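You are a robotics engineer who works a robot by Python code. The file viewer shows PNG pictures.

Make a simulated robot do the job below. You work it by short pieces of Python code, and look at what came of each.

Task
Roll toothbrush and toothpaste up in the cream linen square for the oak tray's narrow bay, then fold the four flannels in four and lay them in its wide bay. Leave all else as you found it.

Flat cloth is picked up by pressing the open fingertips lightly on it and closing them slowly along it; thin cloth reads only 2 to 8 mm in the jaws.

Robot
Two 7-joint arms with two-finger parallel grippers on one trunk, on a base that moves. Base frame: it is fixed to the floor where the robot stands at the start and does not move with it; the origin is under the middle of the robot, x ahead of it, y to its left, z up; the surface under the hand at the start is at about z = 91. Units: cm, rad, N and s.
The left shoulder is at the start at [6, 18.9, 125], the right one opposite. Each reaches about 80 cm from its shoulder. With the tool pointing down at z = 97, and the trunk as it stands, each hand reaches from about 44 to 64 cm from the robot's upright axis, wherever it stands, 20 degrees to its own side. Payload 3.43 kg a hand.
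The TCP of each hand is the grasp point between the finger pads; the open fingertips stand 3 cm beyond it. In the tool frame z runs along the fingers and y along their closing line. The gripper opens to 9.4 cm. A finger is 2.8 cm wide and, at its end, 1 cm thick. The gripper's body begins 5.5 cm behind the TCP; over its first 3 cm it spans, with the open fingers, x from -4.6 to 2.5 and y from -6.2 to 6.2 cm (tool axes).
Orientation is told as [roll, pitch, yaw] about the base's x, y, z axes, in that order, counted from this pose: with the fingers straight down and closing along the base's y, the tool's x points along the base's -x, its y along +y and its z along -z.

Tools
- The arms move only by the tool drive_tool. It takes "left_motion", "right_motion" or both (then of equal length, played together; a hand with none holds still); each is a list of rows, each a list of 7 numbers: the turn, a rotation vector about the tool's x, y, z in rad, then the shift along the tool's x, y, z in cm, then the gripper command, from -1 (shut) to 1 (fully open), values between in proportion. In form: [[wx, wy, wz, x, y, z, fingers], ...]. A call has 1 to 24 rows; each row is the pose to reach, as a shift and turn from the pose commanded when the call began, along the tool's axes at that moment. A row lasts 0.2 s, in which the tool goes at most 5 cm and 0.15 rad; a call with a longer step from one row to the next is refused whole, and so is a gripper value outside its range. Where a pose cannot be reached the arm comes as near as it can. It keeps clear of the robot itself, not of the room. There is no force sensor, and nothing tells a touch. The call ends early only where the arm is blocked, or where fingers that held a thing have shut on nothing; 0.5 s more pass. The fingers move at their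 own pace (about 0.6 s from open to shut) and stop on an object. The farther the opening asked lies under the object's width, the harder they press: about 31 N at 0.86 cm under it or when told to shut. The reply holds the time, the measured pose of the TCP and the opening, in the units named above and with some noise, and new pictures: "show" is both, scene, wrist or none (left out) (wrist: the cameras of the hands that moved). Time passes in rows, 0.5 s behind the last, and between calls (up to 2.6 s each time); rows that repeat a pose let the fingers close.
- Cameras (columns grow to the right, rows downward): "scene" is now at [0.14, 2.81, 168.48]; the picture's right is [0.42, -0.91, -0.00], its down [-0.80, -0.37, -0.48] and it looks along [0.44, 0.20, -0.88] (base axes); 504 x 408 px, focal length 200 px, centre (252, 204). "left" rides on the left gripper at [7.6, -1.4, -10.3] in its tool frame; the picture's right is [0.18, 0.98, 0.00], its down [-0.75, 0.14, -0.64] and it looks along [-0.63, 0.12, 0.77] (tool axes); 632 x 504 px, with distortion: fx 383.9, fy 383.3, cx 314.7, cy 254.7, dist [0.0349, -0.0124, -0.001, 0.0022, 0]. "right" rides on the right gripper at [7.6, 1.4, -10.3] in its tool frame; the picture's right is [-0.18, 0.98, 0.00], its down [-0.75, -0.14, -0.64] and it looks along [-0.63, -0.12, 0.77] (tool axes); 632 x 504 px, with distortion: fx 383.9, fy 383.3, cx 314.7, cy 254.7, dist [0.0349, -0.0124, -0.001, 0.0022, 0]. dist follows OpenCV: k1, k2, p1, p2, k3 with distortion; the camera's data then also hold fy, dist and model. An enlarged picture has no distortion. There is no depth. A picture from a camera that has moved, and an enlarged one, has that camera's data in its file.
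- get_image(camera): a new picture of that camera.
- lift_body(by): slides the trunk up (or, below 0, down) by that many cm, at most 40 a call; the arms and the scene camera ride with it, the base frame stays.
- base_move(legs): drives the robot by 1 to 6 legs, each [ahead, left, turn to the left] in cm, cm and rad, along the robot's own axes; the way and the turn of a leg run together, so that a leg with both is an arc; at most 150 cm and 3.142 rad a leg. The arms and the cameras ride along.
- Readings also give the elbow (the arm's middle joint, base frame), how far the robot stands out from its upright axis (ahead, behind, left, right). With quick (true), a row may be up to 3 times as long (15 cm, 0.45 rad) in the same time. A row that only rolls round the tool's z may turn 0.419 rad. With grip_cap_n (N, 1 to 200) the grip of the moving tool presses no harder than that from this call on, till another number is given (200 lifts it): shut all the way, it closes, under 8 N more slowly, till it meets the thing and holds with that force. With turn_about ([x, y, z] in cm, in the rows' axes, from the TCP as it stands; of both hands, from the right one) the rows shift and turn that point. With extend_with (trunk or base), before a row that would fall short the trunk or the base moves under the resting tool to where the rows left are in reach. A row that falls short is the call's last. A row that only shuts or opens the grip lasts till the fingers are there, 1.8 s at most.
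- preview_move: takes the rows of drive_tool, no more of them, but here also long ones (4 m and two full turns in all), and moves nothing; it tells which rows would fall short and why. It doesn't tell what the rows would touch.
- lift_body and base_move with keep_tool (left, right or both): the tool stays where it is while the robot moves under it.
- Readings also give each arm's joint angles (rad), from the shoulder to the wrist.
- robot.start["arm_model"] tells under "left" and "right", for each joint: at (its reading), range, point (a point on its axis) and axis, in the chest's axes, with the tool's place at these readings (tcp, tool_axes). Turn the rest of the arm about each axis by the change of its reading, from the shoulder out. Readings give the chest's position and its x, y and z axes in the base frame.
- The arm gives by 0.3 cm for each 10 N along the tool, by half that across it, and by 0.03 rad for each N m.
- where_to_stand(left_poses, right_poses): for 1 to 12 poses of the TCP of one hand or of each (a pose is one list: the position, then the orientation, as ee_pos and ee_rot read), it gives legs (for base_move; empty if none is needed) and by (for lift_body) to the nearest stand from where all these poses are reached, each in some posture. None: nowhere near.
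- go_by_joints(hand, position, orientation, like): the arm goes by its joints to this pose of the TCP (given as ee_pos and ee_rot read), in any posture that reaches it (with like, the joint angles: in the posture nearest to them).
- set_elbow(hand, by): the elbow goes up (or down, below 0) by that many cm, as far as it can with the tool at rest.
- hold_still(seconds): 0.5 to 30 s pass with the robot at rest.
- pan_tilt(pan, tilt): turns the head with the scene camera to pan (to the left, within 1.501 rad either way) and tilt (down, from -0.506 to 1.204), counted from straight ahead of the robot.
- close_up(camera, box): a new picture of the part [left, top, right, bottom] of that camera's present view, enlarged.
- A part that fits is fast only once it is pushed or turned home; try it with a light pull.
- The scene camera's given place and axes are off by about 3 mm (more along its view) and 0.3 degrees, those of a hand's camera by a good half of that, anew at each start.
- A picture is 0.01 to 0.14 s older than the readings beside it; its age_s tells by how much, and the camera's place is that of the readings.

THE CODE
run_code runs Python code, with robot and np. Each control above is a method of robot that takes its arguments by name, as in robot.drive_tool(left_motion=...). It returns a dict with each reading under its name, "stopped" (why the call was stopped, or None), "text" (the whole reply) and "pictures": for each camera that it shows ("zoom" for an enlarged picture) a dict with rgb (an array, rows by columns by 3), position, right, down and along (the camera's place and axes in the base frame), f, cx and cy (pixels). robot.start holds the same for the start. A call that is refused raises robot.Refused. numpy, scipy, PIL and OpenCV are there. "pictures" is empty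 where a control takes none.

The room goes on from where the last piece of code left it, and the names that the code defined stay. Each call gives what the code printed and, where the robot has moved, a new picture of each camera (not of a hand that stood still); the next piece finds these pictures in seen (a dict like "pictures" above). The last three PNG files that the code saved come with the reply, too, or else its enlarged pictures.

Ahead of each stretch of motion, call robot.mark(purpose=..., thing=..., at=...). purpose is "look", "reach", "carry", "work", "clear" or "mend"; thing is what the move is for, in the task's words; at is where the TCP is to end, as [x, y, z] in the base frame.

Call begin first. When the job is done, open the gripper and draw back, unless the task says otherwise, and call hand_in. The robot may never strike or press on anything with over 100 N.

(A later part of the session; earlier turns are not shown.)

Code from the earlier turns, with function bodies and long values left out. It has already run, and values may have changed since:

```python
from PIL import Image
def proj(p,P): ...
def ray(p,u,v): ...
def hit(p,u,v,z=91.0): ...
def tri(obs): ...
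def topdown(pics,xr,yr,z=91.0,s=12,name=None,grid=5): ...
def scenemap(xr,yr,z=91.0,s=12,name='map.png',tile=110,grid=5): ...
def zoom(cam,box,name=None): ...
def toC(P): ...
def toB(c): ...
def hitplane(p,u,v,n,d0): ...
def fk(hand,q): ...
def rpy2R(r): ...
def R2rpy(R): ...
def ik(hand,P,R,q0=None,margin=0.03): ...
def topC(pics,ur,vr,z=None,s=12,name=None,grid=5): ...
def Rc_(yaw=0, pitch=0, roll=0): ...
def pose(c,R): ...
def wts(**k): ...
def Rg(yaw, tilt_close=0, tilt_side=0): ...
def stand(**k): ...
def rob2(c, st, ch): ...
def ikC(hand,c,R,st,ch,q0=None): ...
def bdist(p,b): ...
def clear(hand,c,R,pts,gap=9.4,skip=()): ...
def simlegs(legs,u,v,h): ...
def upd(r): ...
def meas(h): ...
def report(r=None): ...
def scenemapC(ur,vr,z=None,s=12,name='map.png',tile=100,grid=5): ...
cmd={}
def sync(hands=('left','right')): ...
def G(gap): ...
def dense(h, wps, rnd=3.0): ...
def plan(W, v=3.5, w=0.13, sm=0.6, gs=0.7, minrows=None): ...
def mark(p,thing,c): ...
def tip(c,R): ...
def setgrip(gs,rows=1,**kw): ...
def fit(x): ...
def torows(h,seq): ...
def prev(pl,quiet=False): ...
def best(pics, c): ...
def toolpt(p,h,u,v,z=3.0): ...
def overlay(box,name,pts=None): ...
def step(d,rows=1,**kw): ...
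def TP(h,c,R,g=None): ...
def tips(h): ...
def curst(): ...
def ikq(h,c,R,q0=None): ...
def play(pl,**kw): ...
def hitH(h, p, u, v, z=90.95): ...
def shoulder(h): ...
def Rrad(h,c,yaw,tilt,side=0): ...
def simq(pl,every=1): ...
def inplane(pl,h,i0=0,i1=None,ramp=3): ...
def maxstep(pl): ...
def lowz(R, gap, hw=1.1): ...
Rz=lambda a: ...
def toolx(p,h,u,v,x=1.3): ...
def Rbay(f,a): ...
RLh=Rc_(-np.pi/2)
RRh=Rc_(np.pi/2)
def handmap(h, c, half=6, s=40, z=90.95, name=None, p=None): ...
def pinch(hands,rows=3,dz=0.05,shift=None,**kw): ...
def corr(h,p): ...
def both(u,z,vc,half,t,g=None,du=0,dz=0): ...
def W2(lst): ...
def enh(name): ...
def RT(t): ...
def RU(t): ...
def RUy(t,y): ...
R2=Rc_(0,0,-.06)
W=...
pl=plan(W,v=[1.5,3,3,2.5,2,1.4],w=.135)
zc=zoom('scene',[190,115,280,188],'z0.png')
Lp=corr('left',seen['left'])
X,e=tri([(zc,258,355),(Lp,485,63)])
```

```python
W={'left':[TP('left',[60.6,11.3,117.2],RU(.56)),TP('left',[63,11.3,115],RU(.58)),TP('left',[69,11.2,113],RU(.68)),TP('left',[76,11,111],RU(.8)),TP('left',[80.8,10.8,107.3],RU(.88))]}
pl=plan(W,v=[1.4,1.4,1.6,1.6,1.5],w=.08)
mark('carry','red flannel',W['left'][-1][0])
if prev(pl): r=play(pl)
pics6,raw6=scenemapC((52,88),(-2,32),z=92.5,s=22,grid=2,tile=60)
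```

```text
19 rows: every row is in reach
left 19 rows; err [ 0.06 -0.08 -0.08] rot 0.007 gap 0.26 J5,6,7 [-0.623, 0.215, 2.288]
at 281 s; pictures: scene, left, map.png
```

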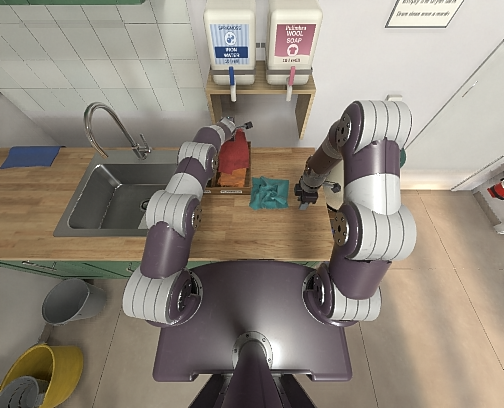

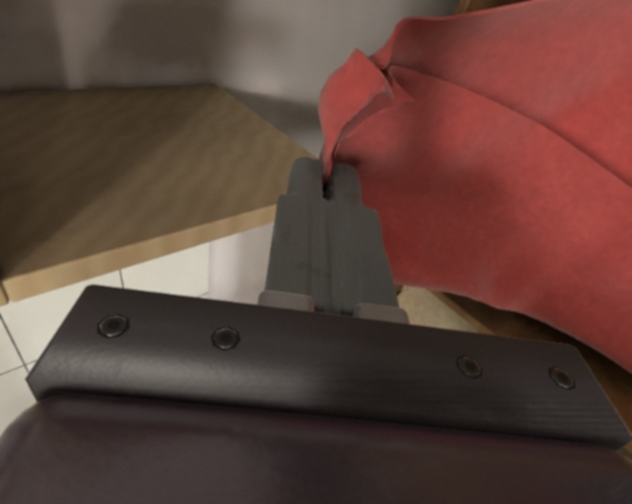

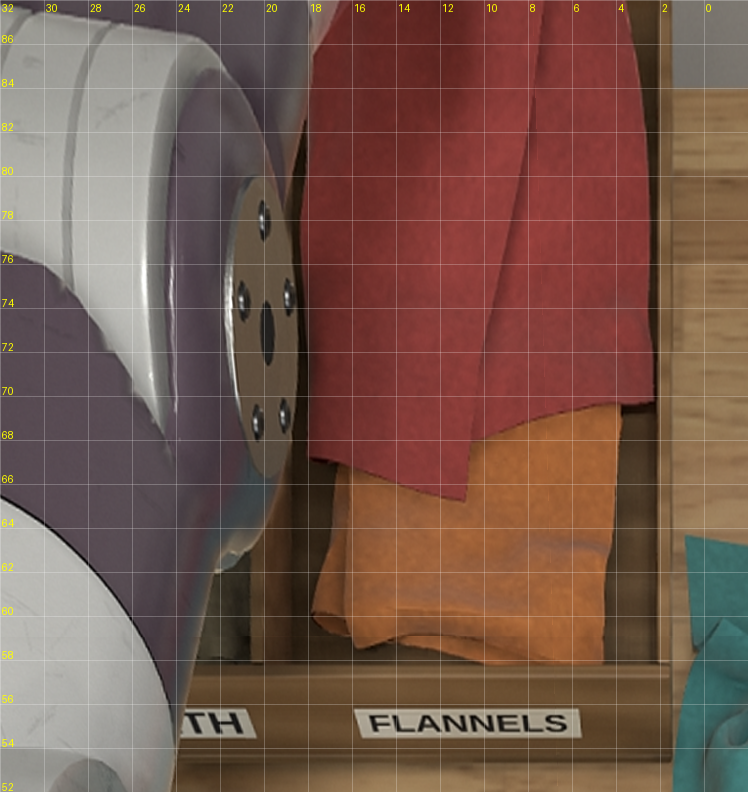

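```python
mark('mend','red flannel',[45,5.5,96])
W={'left':[TP('left',[74,11,114],RU(.8)),TP('left',[64,11.5,121],RU(.62)),TP('left',[54,16,122],Rrad('left',[54,16],1.15,.45)),TP('left',[47,25,120],Rrad('left',[47,25],.3,.2)),TP('left',[44.5,29,116.5],Rrad('left',[44.5,29],0,.08))]}
pl=plan(W,v=[2.5,3,3,3,2],w=.13)
if prev(pl): r=play(pl)
zc=zoom('scene',[150,150,260,239],'z0.png')
```

```text
23 rows: every row is in reach
left 23 rows; err [-0.    0.07  0.01] rot 0.006 gap 0.26 J5,6,7 [0.003, 0.738, -0.248]
at 287 s; pictures: scene, left, z0.png
```

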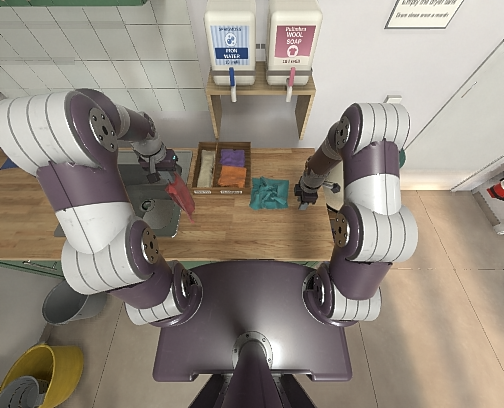

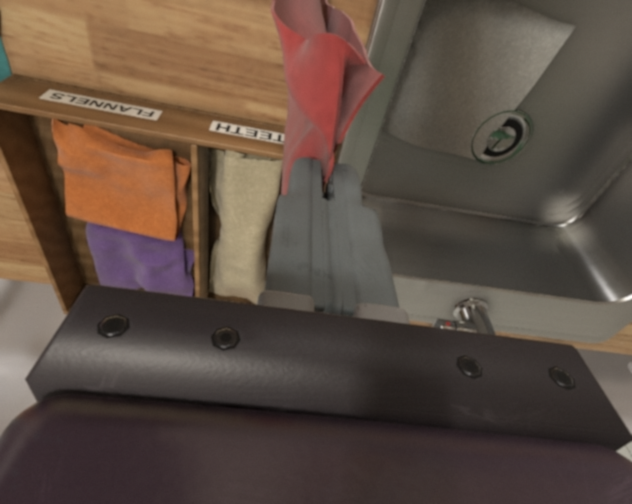

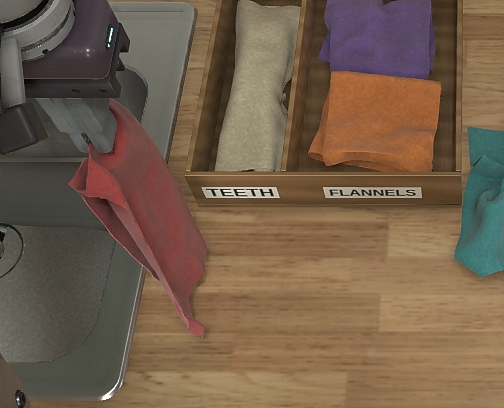

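```python
W={'left':[TP('left',[44.5,28,114.4],Rc_(0,.06)),TP('left',[44.5,24,112.2],Rc_(0,.03)),TP('left',[44.5,18,107.6],Rc_(0,0,.05)),TP('left',[44.5,11,100.3],Rc_(0,0,.2)),TP('left',[44.5,6,94.3],Rc_(0,0,.35)),TP('left',[44.5,4.7,92.2],Rc_(0,0,.4))]}
pl=plan(W,v=[1.4,1.7,2,2.2,1.8,1],w=.1)
if prev(pl): r=play(pl)
pics5,raw5=scenemapC((30,62),(-3,35),s=22,grid=2,tile=70)
```

```text
22 rows: every row is in reach
left 22 rows; err [-0.11 -0.09  0.06] rot 0.006 gap 0.26 J5,6,7 [-0.494, 0.747, 0.986]
at 292 s; pictures: scene, left, map.png
```

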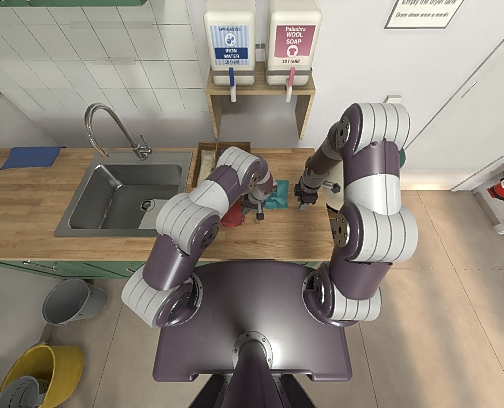

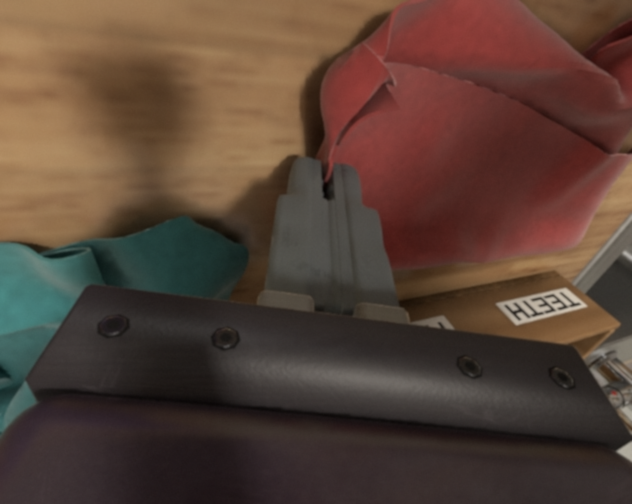

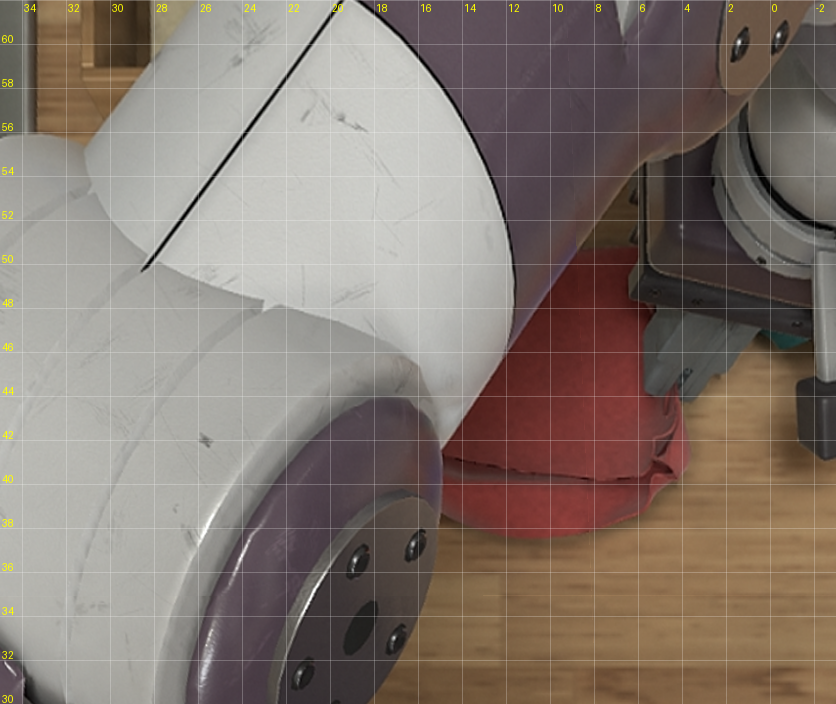

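```python
mark('clear','red flannel',[44,30,104])
r=setgrip({'left':G(1.8)})
W={'left':[TP('left',[44.3,2.8,92.8],Rc_(0,0,.36)),TP('left',[44,3,98],Rc_(0,0,.2),G(2.8)),TP('left',[44,18,102],Rc_(-.3)),TP('left',[44,33,102],Rc_(-.6))]}
pl=plan(W,v=[1.1,2.5,4.2,4.2],w=.13)
if prev(pl,True): r=play(pl)
pics5,raw5=scenemapC((28,60),(-3,35),s=22,grid=2,tile=60)
```

```text
left 1 rows; err [-0.1  -0.07  0.08] rot 0.005 gap 1.76 J5,6,7 [-0.492, 0.749, 0.984]
left 13 rows; err [ 0.08 -0.01  0.02] rot 0.003 gap 2.78 J5,6,7 [-0.002, 0.485, -0.941]
at 297 s; pictures: scene, left, map.png
```

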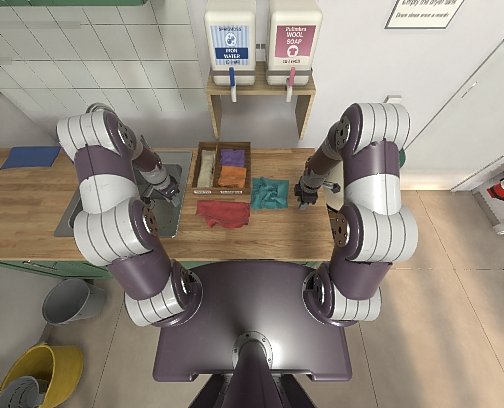

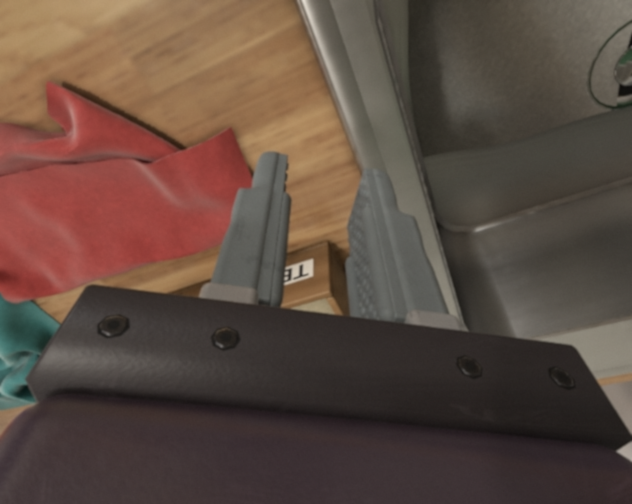

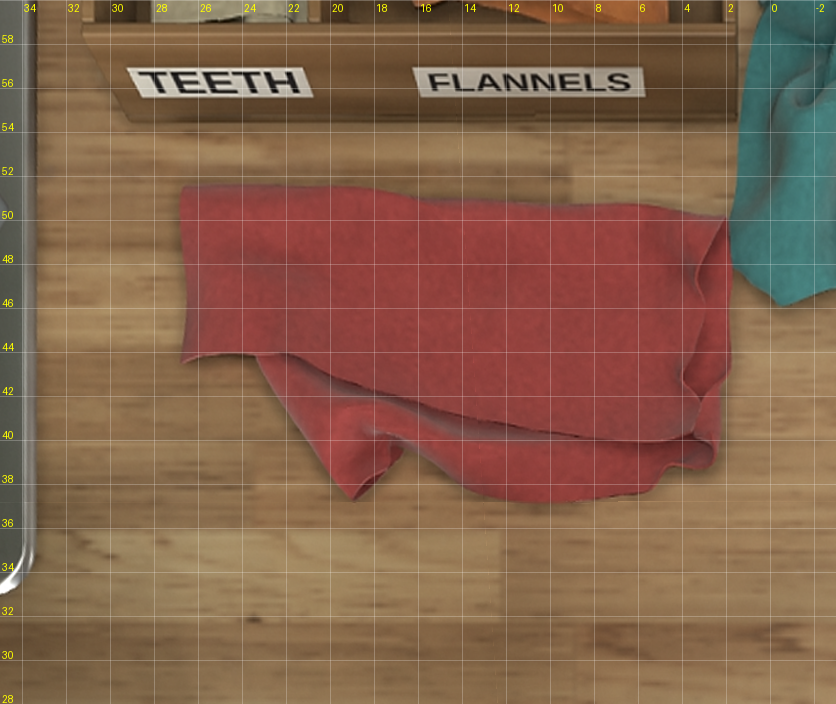

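```python
zc=zoom('scene',[222,196,262,228.4],'z0.png');enh('z0.png')
zc2=zoom('scene',[192,196,232,228.4],'z1.png');enh('z1.png')
zl=zoom('left',[0,60,280,283],'a.png');enh('a.png')
```

```text
at 297 s; pictures: z0.png, z1.png, a.png
```

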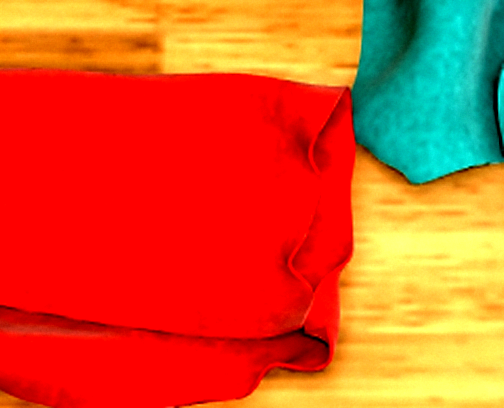

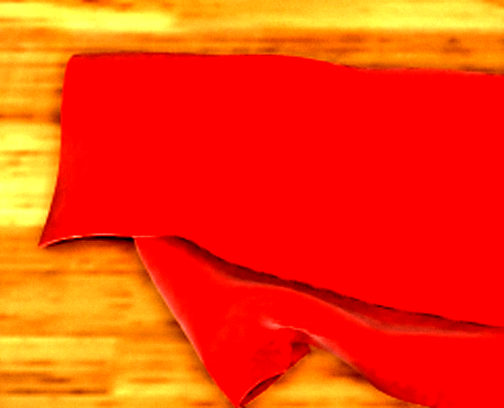

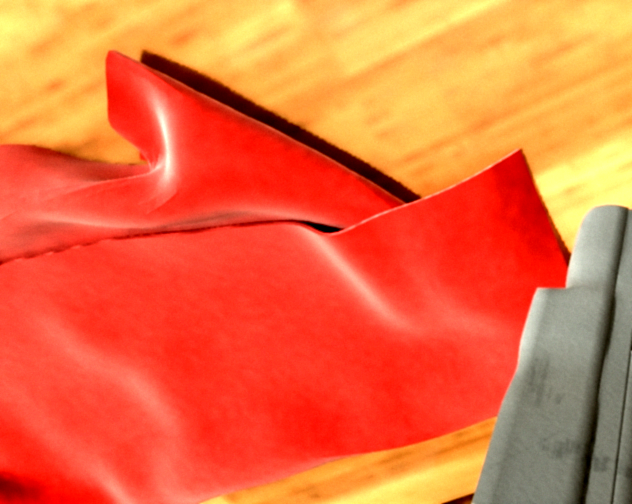

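```python
zsc=zoom('scene',[222,196,262,228.4]);sync()
Rl=Rc_(-np.pi/2,.055)
W={'left':[TP('left',[44.3,27.5,97.5],Rc_(-1.3,.03),G(2.8)),TP('left',[44.6,25.2,94.3],Rl)],
   'right':[TP('right',[41.5,-3,99.5],RRh,G(2.8)),TP('right',[40.6,4.0,95.3],RRh)]}
pl=plan(W,v=[4,2.2],w=.13)
mark('mend','red flannel',TP('right',[41,5,91.3],RRh)[0])
if prev(pl,True): r=play(pl)
handmap('left',(44.5,25),name='a.png');zr=zoom('right',[170,40,470,279],'b.png')
im=zr['rgb'][...,0].astype(float);lo,hi=np.percentile(im,[5,99]);Image.fromarray(np.clip((zr['rgb'].astype(float))*255/hi,0,255).astype(np.uint8)).resize((948,756),Image.BICUBIC).save('b.png')
Image.fromarray(zsc['rgb']).resize((1008,816),Image.BICUBIC).save('c.png')
```

```text
left 11 rows; err [-0.14 -0.02  0.05] rot 0.005 gap 2.78 J5,6,7 [0.052, 0.22, -1.775]
right 11 rows; err [-0.01  0.06  0.02] rot 0.003 gap 2.82 J5,6,7 [-0.005, 0.346, -0.97]
at 300 s; pictures: scene, right, left, a.png, b.png, c.png
```

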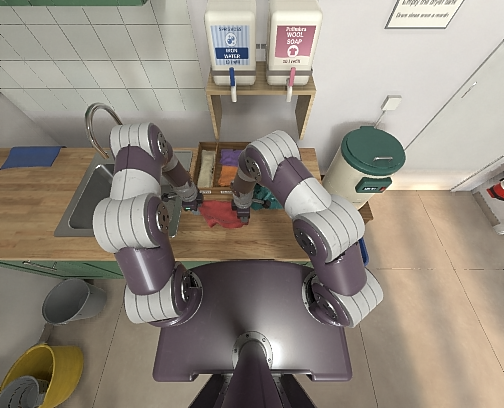

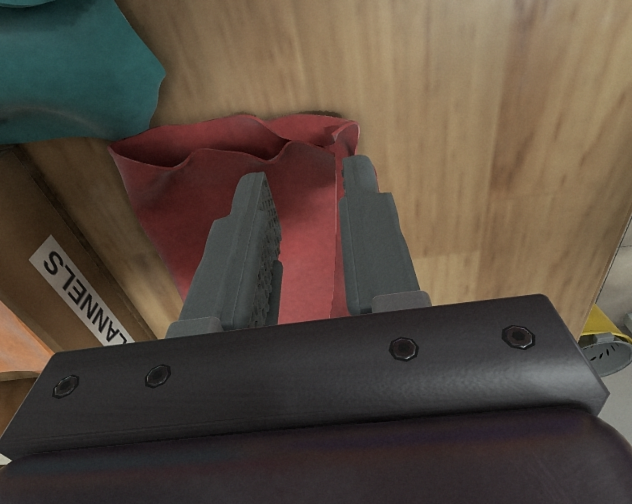

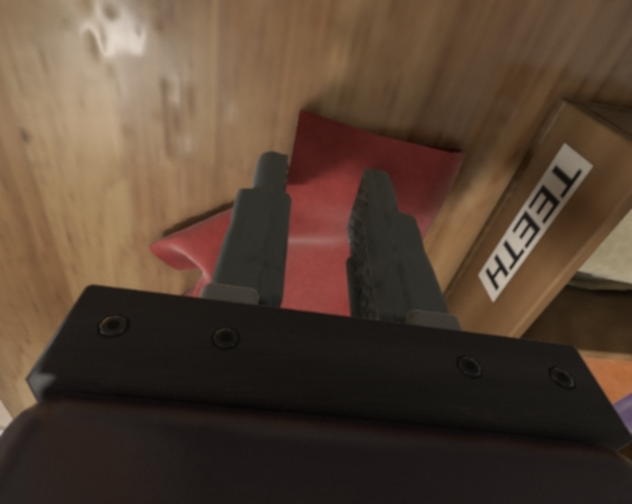

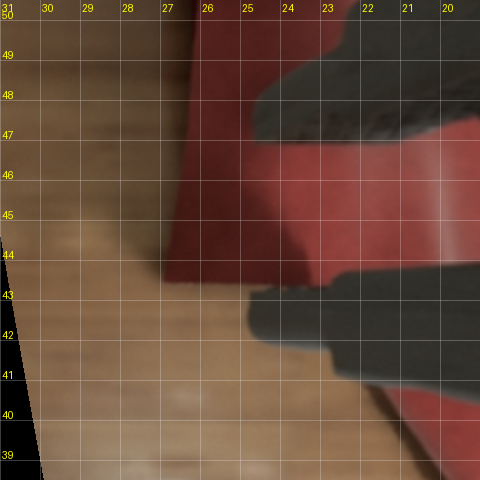

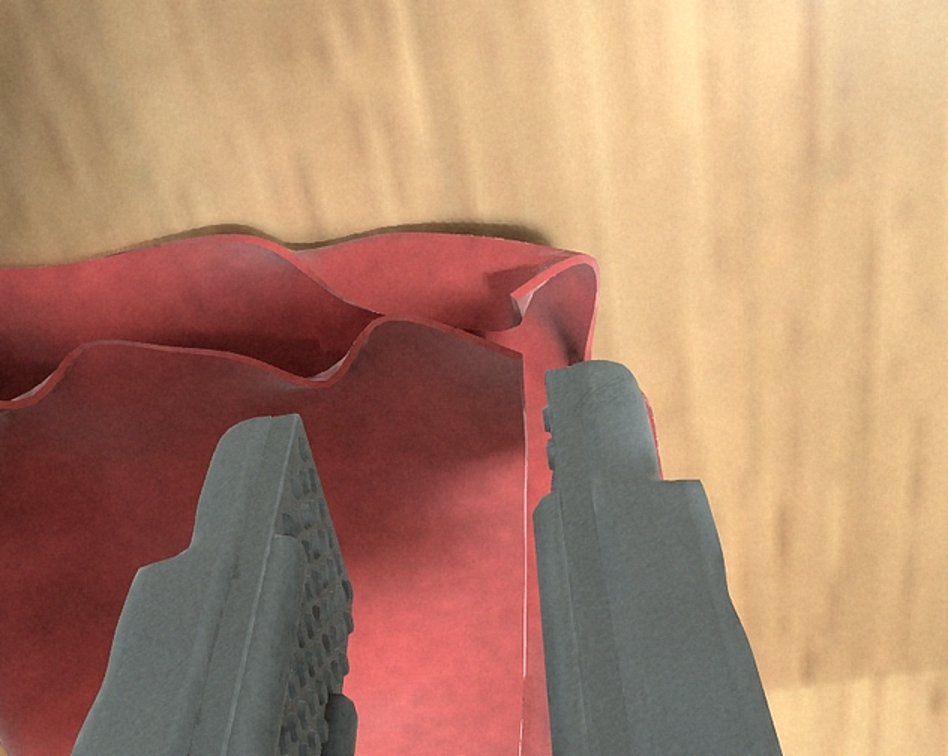

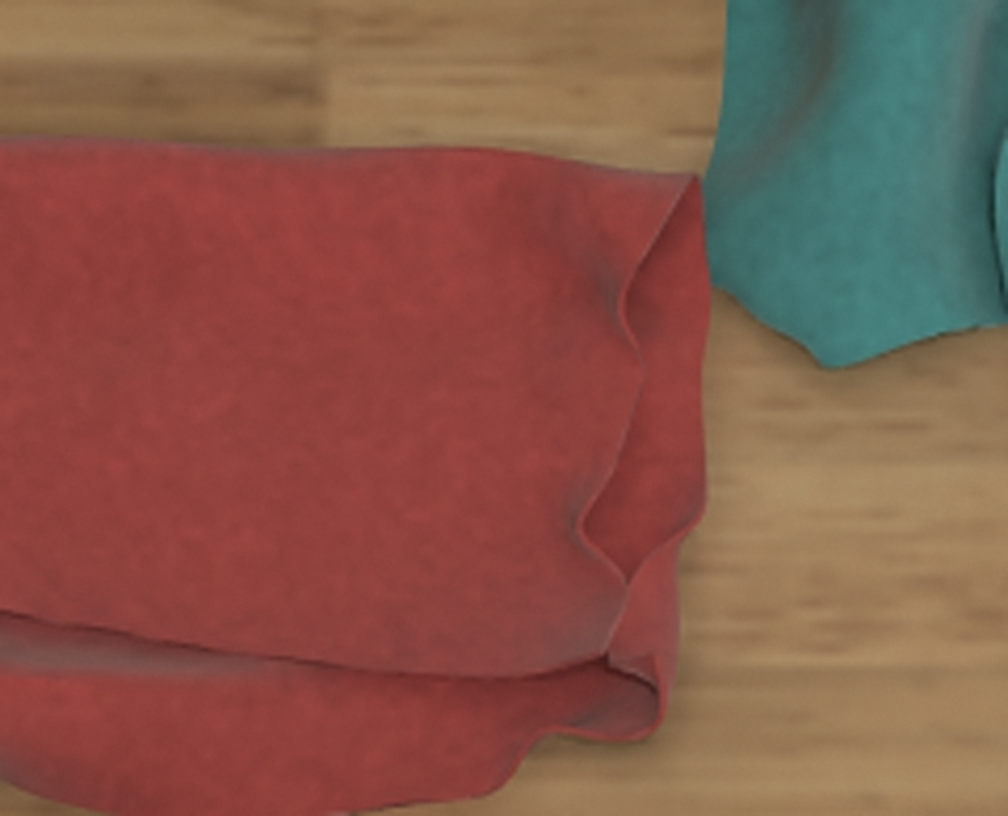

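```python
zrc=corr('right',zr)
for n,a,b in [('upper corner',(608,655),(522,355)),('lip peak',(580,528),(325,385)),('lip low',(628,582),(385,318)),('under corner',(655,657),(514,297)),('under hump',(550,735),(650,400))]:
    X,e=tri([(zsc,a[0]/2,a[1]/2),(zrc,b[0]/1.5,b[1]/1.5)]);print(n,toC(X),e)
for z in (91.2,91.8,92.4): print(z,[toC(hit(zrc,u/1.5,v/1.5,z)) for u,v in [(525,450),(526,600)]],[toC(hit(zsc,u/2,v/2,z)) for u,v in [(520,675),(420,675),(300,660)]])
```

```text
upper corner [39.31  3.55 93.29] [array([-3.5, -4. ]), array([ 5. , -7.9])]
lip peak [42.26  4.06 92.18] [array([-1.8, -3.1]), array([ 3.7, -4.4])]
lip low [41.18  3.21 92.2 ] [array([-2.2, -2.9]), array([ 3.4, -5.1])]
under corner [39.3   2.75 93.24] [array([-3.8, -3.9]), array([ 5. , -8.8])]
under hump [37.73  4.49 93.39] [array([-2.9, -3.1]), array([ 3.9, -6.1])]
91.2 [array([39.7 ,  6.29, 91.2 ]), array([40.13,  9.23, 91.2 ])] [array([39.73,  5.04, 91.2 ]), array([39.73,  6.81, 91.2 ]), array([40.02,  8.94, 91.2 ])]
91.8 [array([39.67,  5.95, 91.8 ]), array([40.09,  8.79, 91.8 ])] [array([39.46,  5.01, 91.8 ]), array([39.46,  6.76, 91.8 ]), array([39.74,  8.88, 91.8 ])]
92.4 [array([39.65,  5.61, 92.4 ]), array([40.05,  8.35, 92.4 ])] [array([39.19,  4.98, 92.4 ]), array([39.19,  6.72, 92.4 ]), array([39.47,  8.82, 92.4 ])]
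at 300 s; pictures: none, as the robot has not moved
```

```python
sync()
Rr=Rc_(np.pi/2,-.1)
pl=plan({'left':[TP('left',[44.5,25.55,92.2],Rl),TP('left',[44.5,25.55,90.76],Rl)],'right':[TP('right',[40.65,5.2,93.8],Rr),TP('right',[40.65,5.2,91.02],Rr)]},v=[1.2,.8],w=.1)
r=play(pl)
zr=zoom('right',[170,40,470,279],'b.png')
```

```text
left 7 rows; err [0.09 0.04 0.2 ] rot 0.004 gap 2.78 J5,6,7 [0.047, 0.166, -1.775]
right 7 rows; err [-0.05  0.01  0.16] rot 0.007 gap 2.82 J5,6,7 [0.133, 0.443, -1.107]
at 301 s; pictures: scene, right, left, b.png
```

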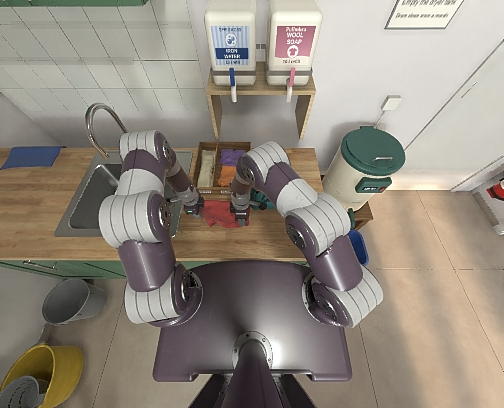

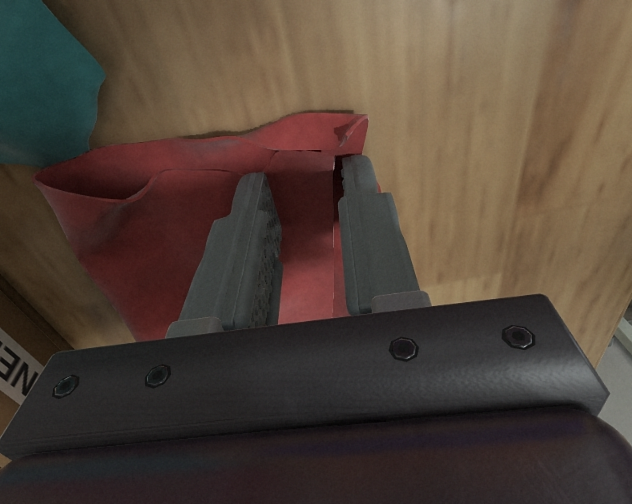

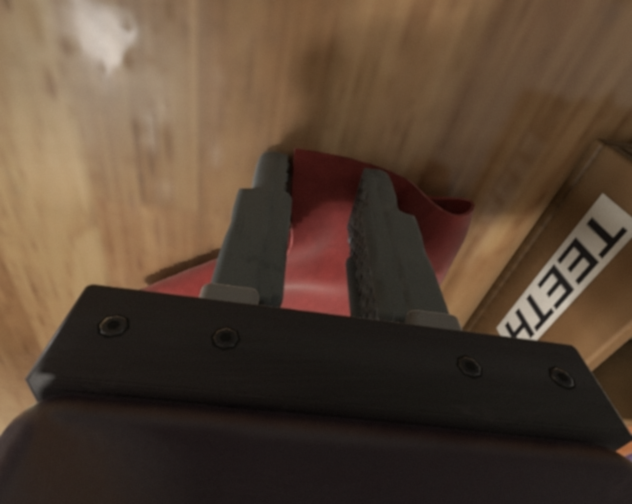

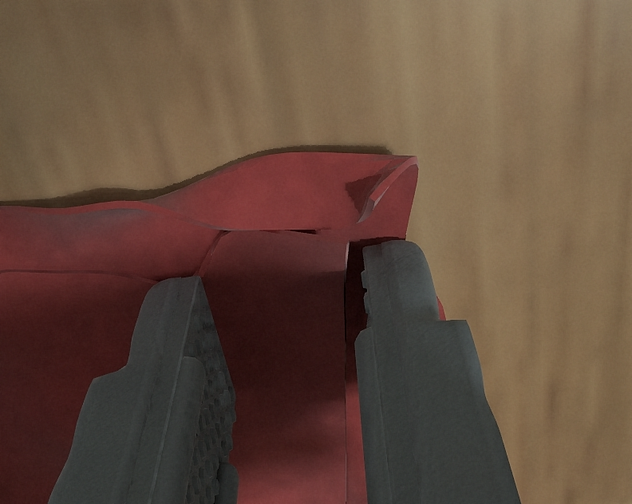

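```python
mark('work','red flannel',toC(cmd['right'][0]))
r=pinch(['left','right'],rows=4,dz=0,shift={'left':[.8,0,-.03],'right':[1.3,0,-.08]},grip_cap_n=40)
zl=zoom('left',[200,70,440,262],'a.png');zr=zoom('right',[170,40,470,279],'b.png')
```

```text
left 5 rows; err [ 0.01 -0.02  0.31] rot 0.007 gap 0.22 J5,6,7 [0.072, 0.188, -1.796]
right 5 rows; err [-0.1   0.03  0.16] rot 0.004 gap 0.19 J5,6,7 [0.112, 0.48, -1.101]
at 303 s; pictures: scene, right, left, a.png, b.png
```

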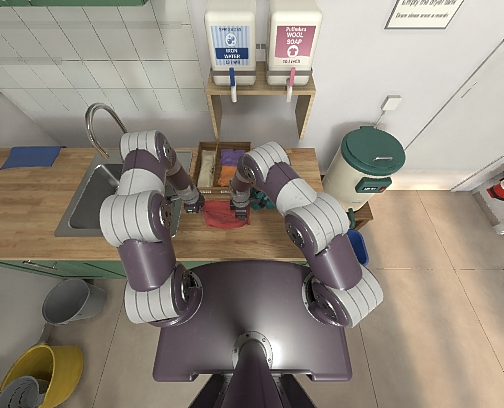

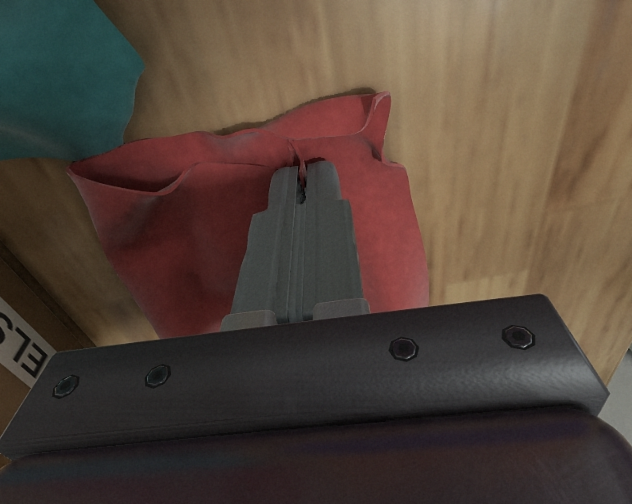

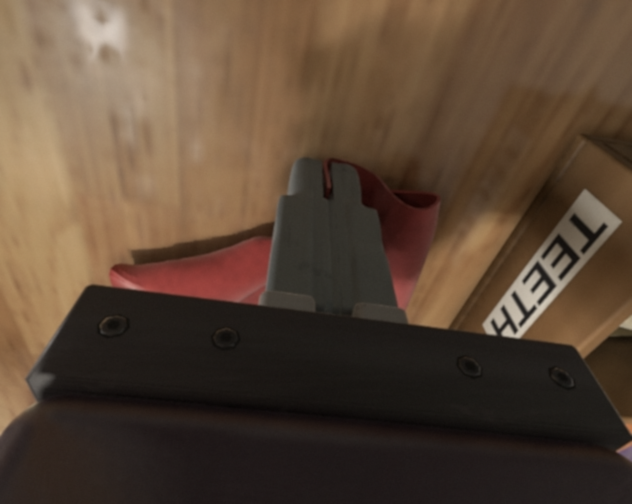

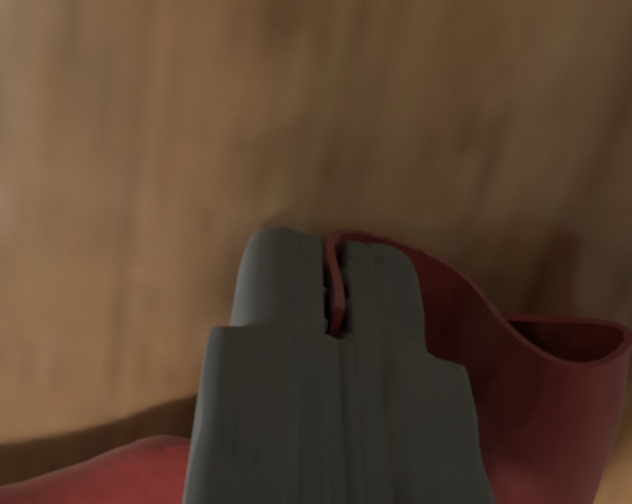

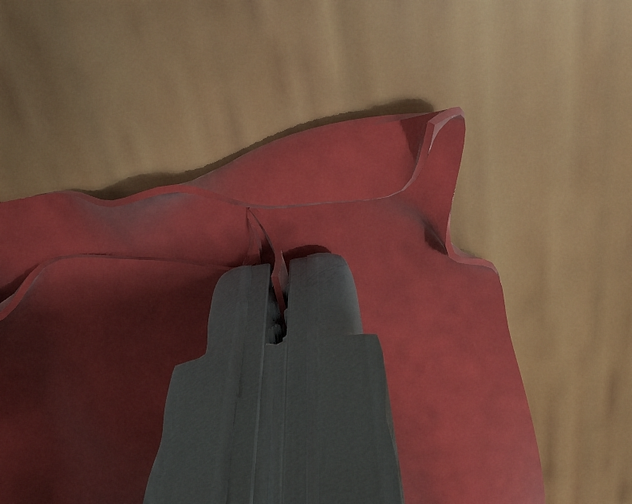

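```python
hf=10.4
e=both(37,117,15.3,hf,.1)
W={'left':[TP('left',[44.8,25.6,94],RLh),both(42,106,15.3,hf,.03,du=.7)['left'],e['left']],'right':[TP('right',[42,5.1,94],RRh),both(42,106,15.3,hf,.03,du=.7)['right'],e['right']]}
pl=plan(W,v=[1.5,2.8,2.4],w=.1);inplane(pl,'right',3);inplane(pl,'left',3)
mark('work','red flannel',e['right'][0])
if prev(pl,True): r=play(pl)
zc=zoom('scene',[165,160,275,249],'z0.png')
```

```text
left 13 rows; err [-0.01  0.04 -0.04] rot 0.006 gap 0.22 J5,6,7 [0.003, 0.63, -1.773]
right 13 rows; err [-0.11 -0.08  0.05] rot 0.005 gap 0.19 J5,6,7 [0.002, 0.689, -0.901]
at 306 s; pictures: scene, right, left, z0.png
```

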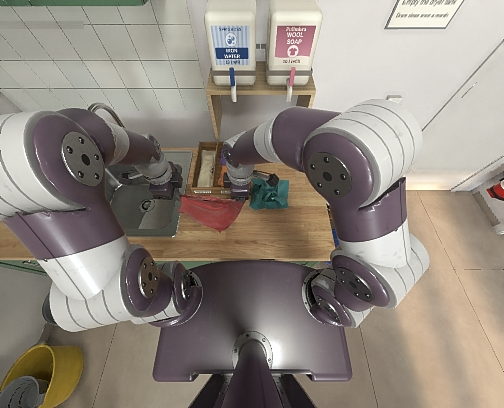

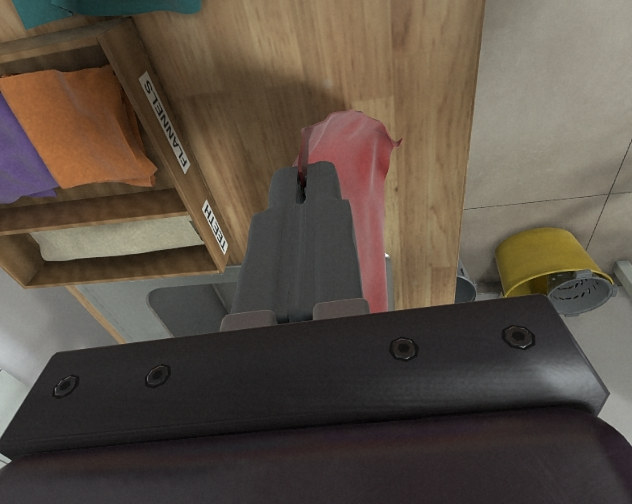

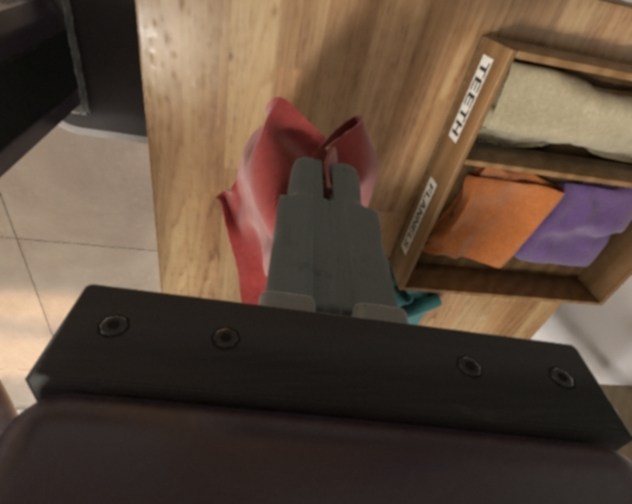

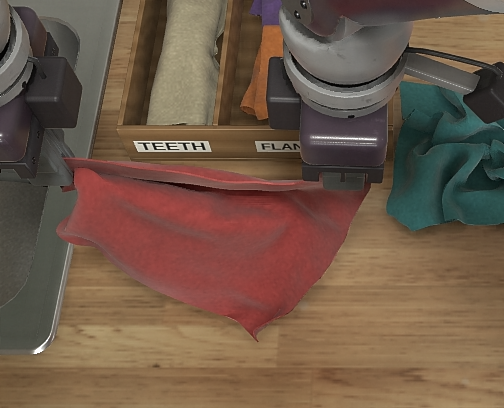

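```python
zl=zoom('left',[210,70,430,245],'a.png')
zc2=zoom('scene',[165,180,215,220],'z1.png')
```

```text
at 307 s; pictures: a.png, z1.png
```

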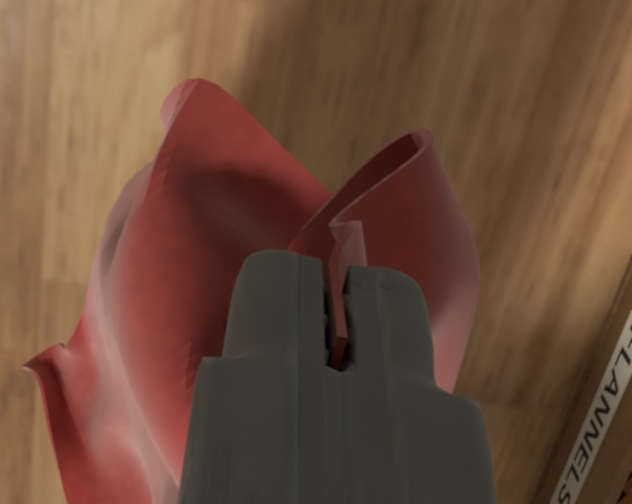

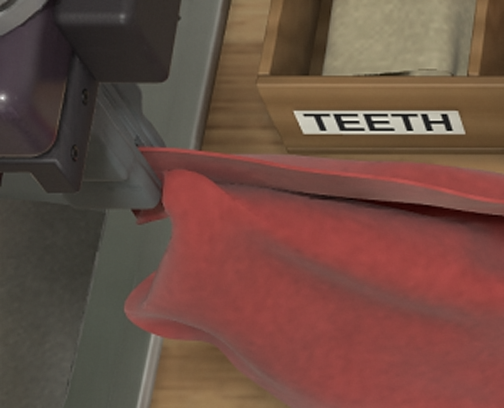

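```python
mark('mend','red flannel',[49.5,5,96])
W=W2([both(38,113,15.3,hf,.08),both(43.5,106,15.3,hf,.04),both(48,97,15.3,hf,0),both(49.3,92.6,15.3,hf,0,dz=-.7)])
pl=plan(W,v=[2,2.4,2.4,1.3],w=.1)
if prev(pl,True): r=play(pl)
r=setgrip({'left':G(2.8)})
zl=zoom('left',[170,40,470,279],'a.png')
pics5,raw5=scenemapC((26,58),(-3,35),s=22,grid=2,tile=60)
```

```text
left 16 rows; err [ 0.01  0.06 -0.03] rot 0.003 gap 0.22 J5,6,7 [0.002, 0.41, -1.714]
right 16 rows; err [-0.14 -0.04  0.02] rot 0.009 gap 0.19 J5,6,7 [0.009, 0.548, -1.07]
left 1 rows; err [ 0.02  0.06 -0.06] rot 0.002 gap 2.82 J5,6,7 [0.005, 0.412, -1.716]
at 311 s; pictures: scene, right, left, a.png, map.png
```

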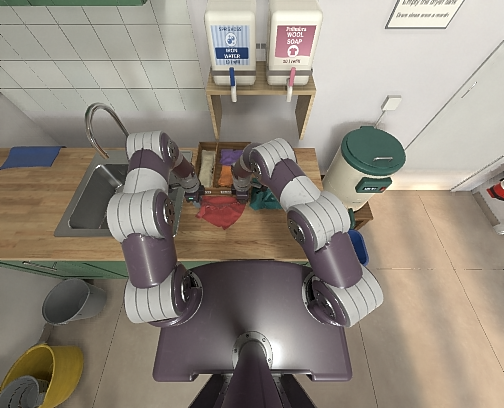

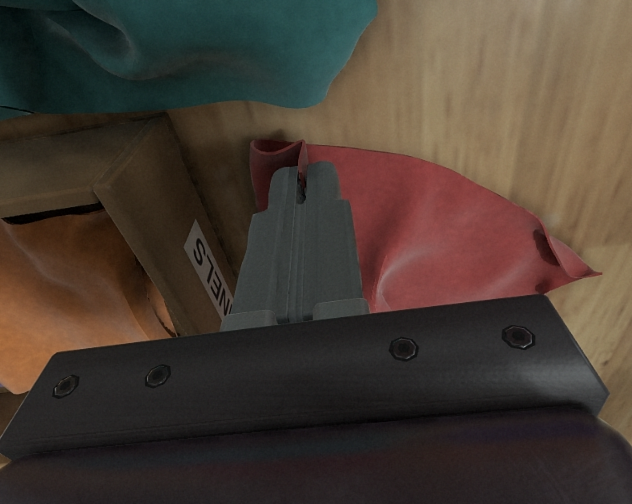

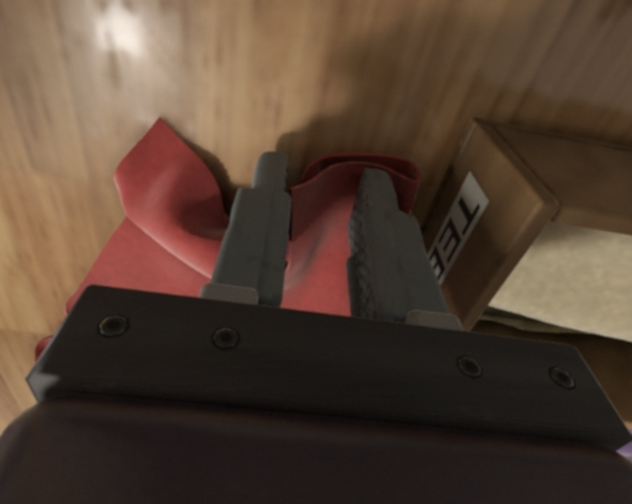

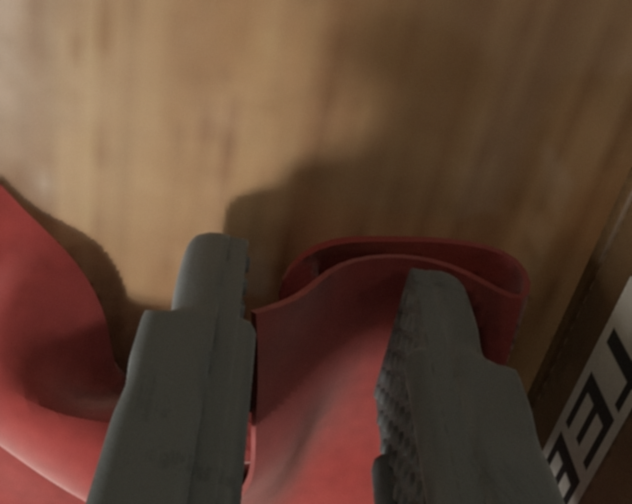

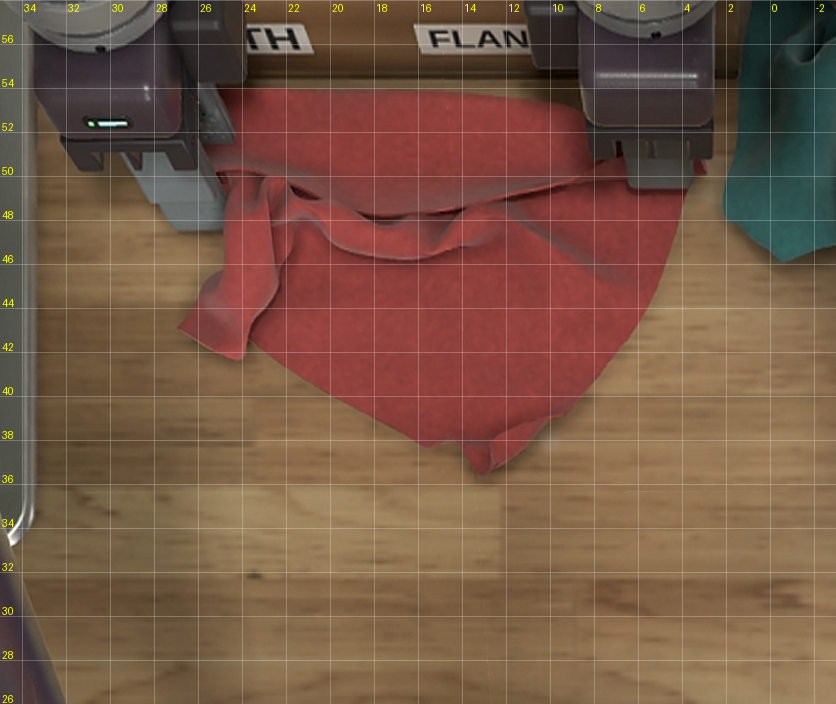

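```python
report()
```

```text
t=311.1 stop=None base=[1.93 0.68],-0.003 chest z=128.87
 left: [50.17 25.76 95.07] z[ 0. -0. -1.] x[-0.  1. -0.] gap 2.82 q[ 0.14  0.87  0.5   1.36  0.01  0.41 -1.72] el[ 35.95  23.76 139.11]
 right: [49.2   4.88 96.32] z[ 0.01  0.01 -1.  ] x[-0.   -1.   -0.01] gap 0.19 q[-0.5   0.99  0.34  1.25  0.01  0.55 -1.07] el[ 33.77  -3.8  138.1 ]
at 311 s; pictures: none, as the robot has not moved
```

```python
_=scenemapC((30,70),(-20,34),s=18,name='map.png',grid=2)
Image.fromarray(robot.get_image(camera='left')['pictures']['left']['rgb']).resize((1264,1008),Image.BICUBIC).save('l.png')
Image.fromarray(robot.get_image(camera='right')['pictures']['right']['rgb']).resize((1264,1008),Image.BICUBIC).save('r.png')
print(tips('left'),tips('right'))
```

```text
[49.32 25.75 91.84] [49.22  4.9  93.32]
at 311 s; pictures: map.png, l.png, r.png
```

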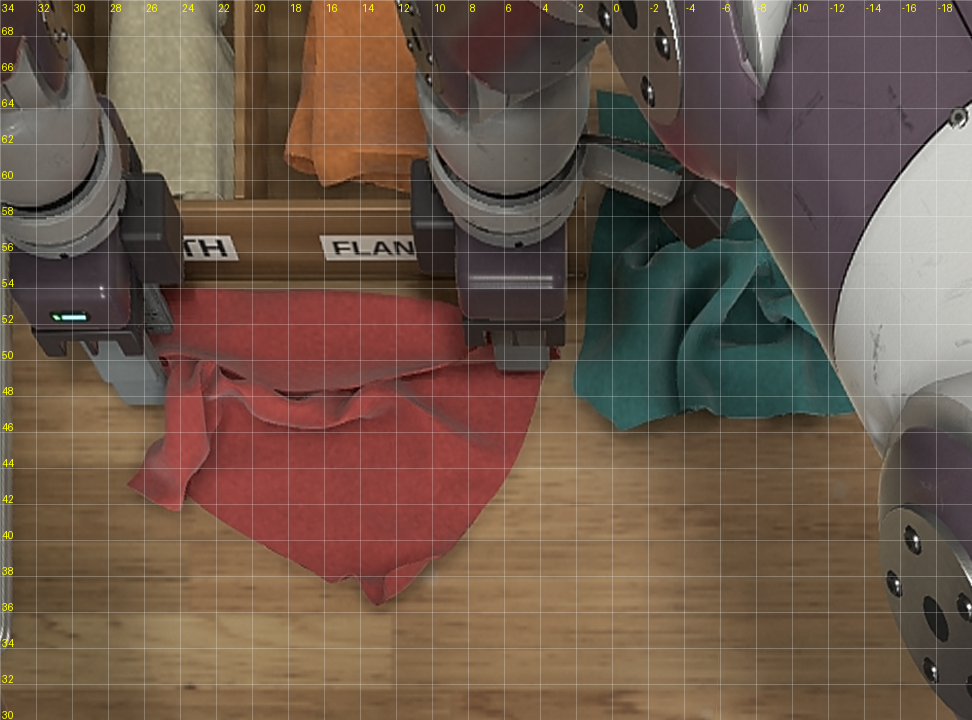

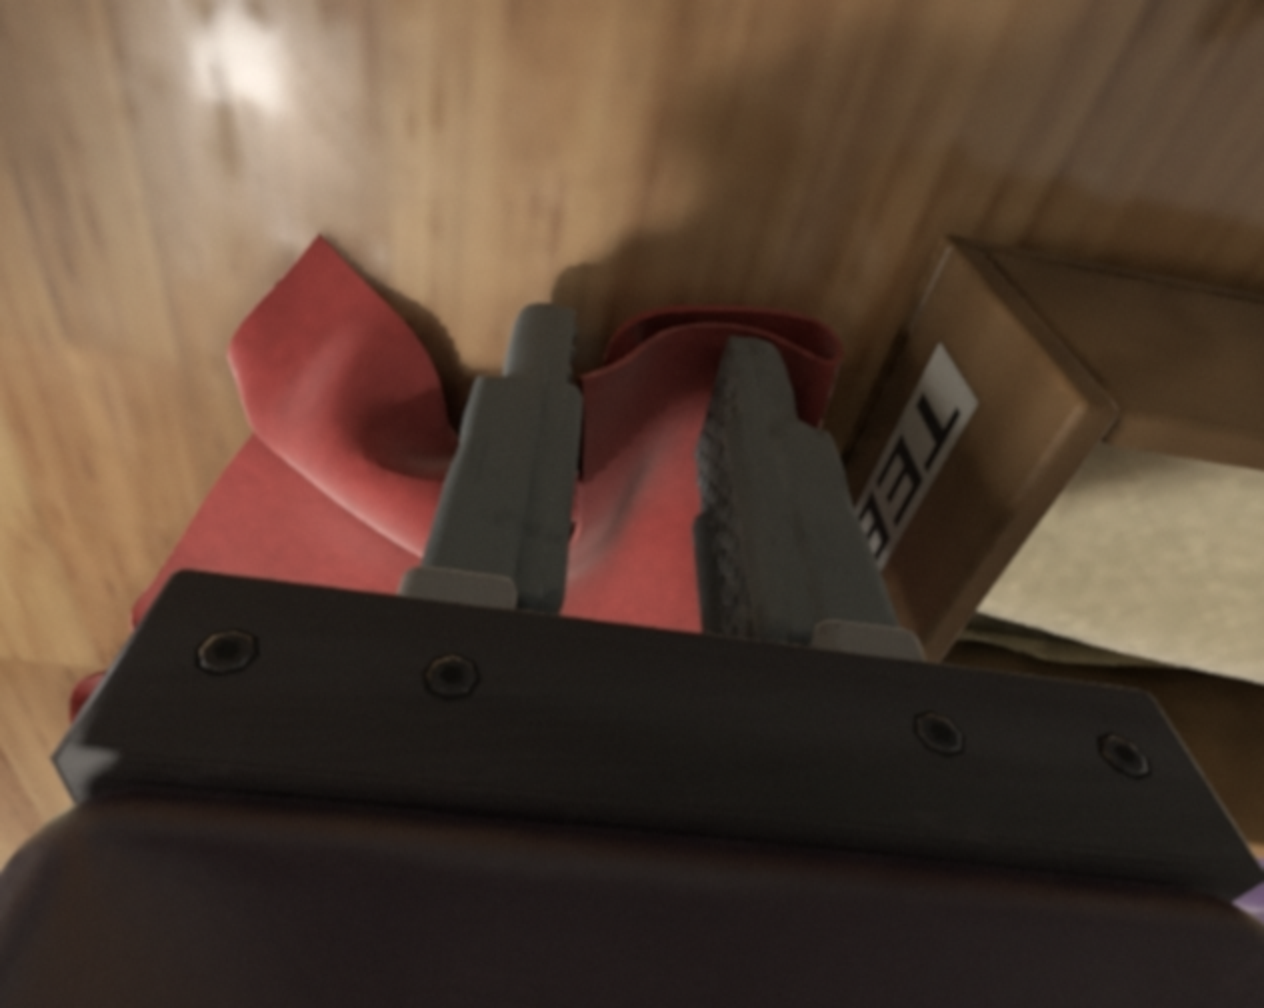

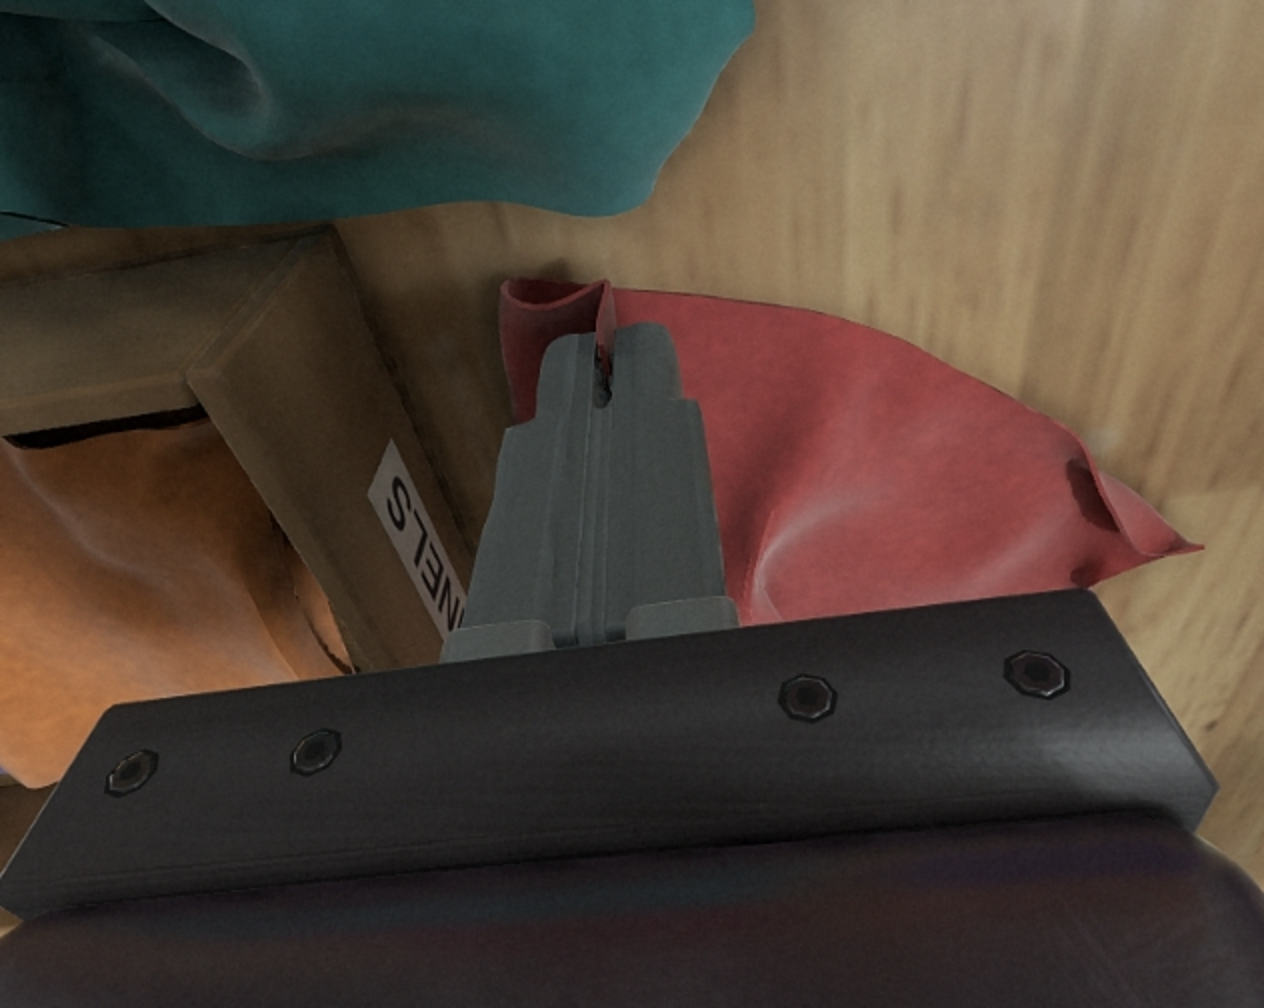

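```python
z=zoom('left',[250,120,440,320],'z.png');enh('z.png');print(z['rgb'].shape)
p=robot.get_image(camera='scene')['pictures']['scene']
uv,_=proj(p,np.array([toB([49,25,92])]));print(uv)
x,y=uv[0];zoom('scene',[x-25,y-20,x+25,y+20],'z2.png')
```

```text
(504, 632, 3)
[[200.11 203.75]]
at 311 s; pictures: z.png, z2.png
```

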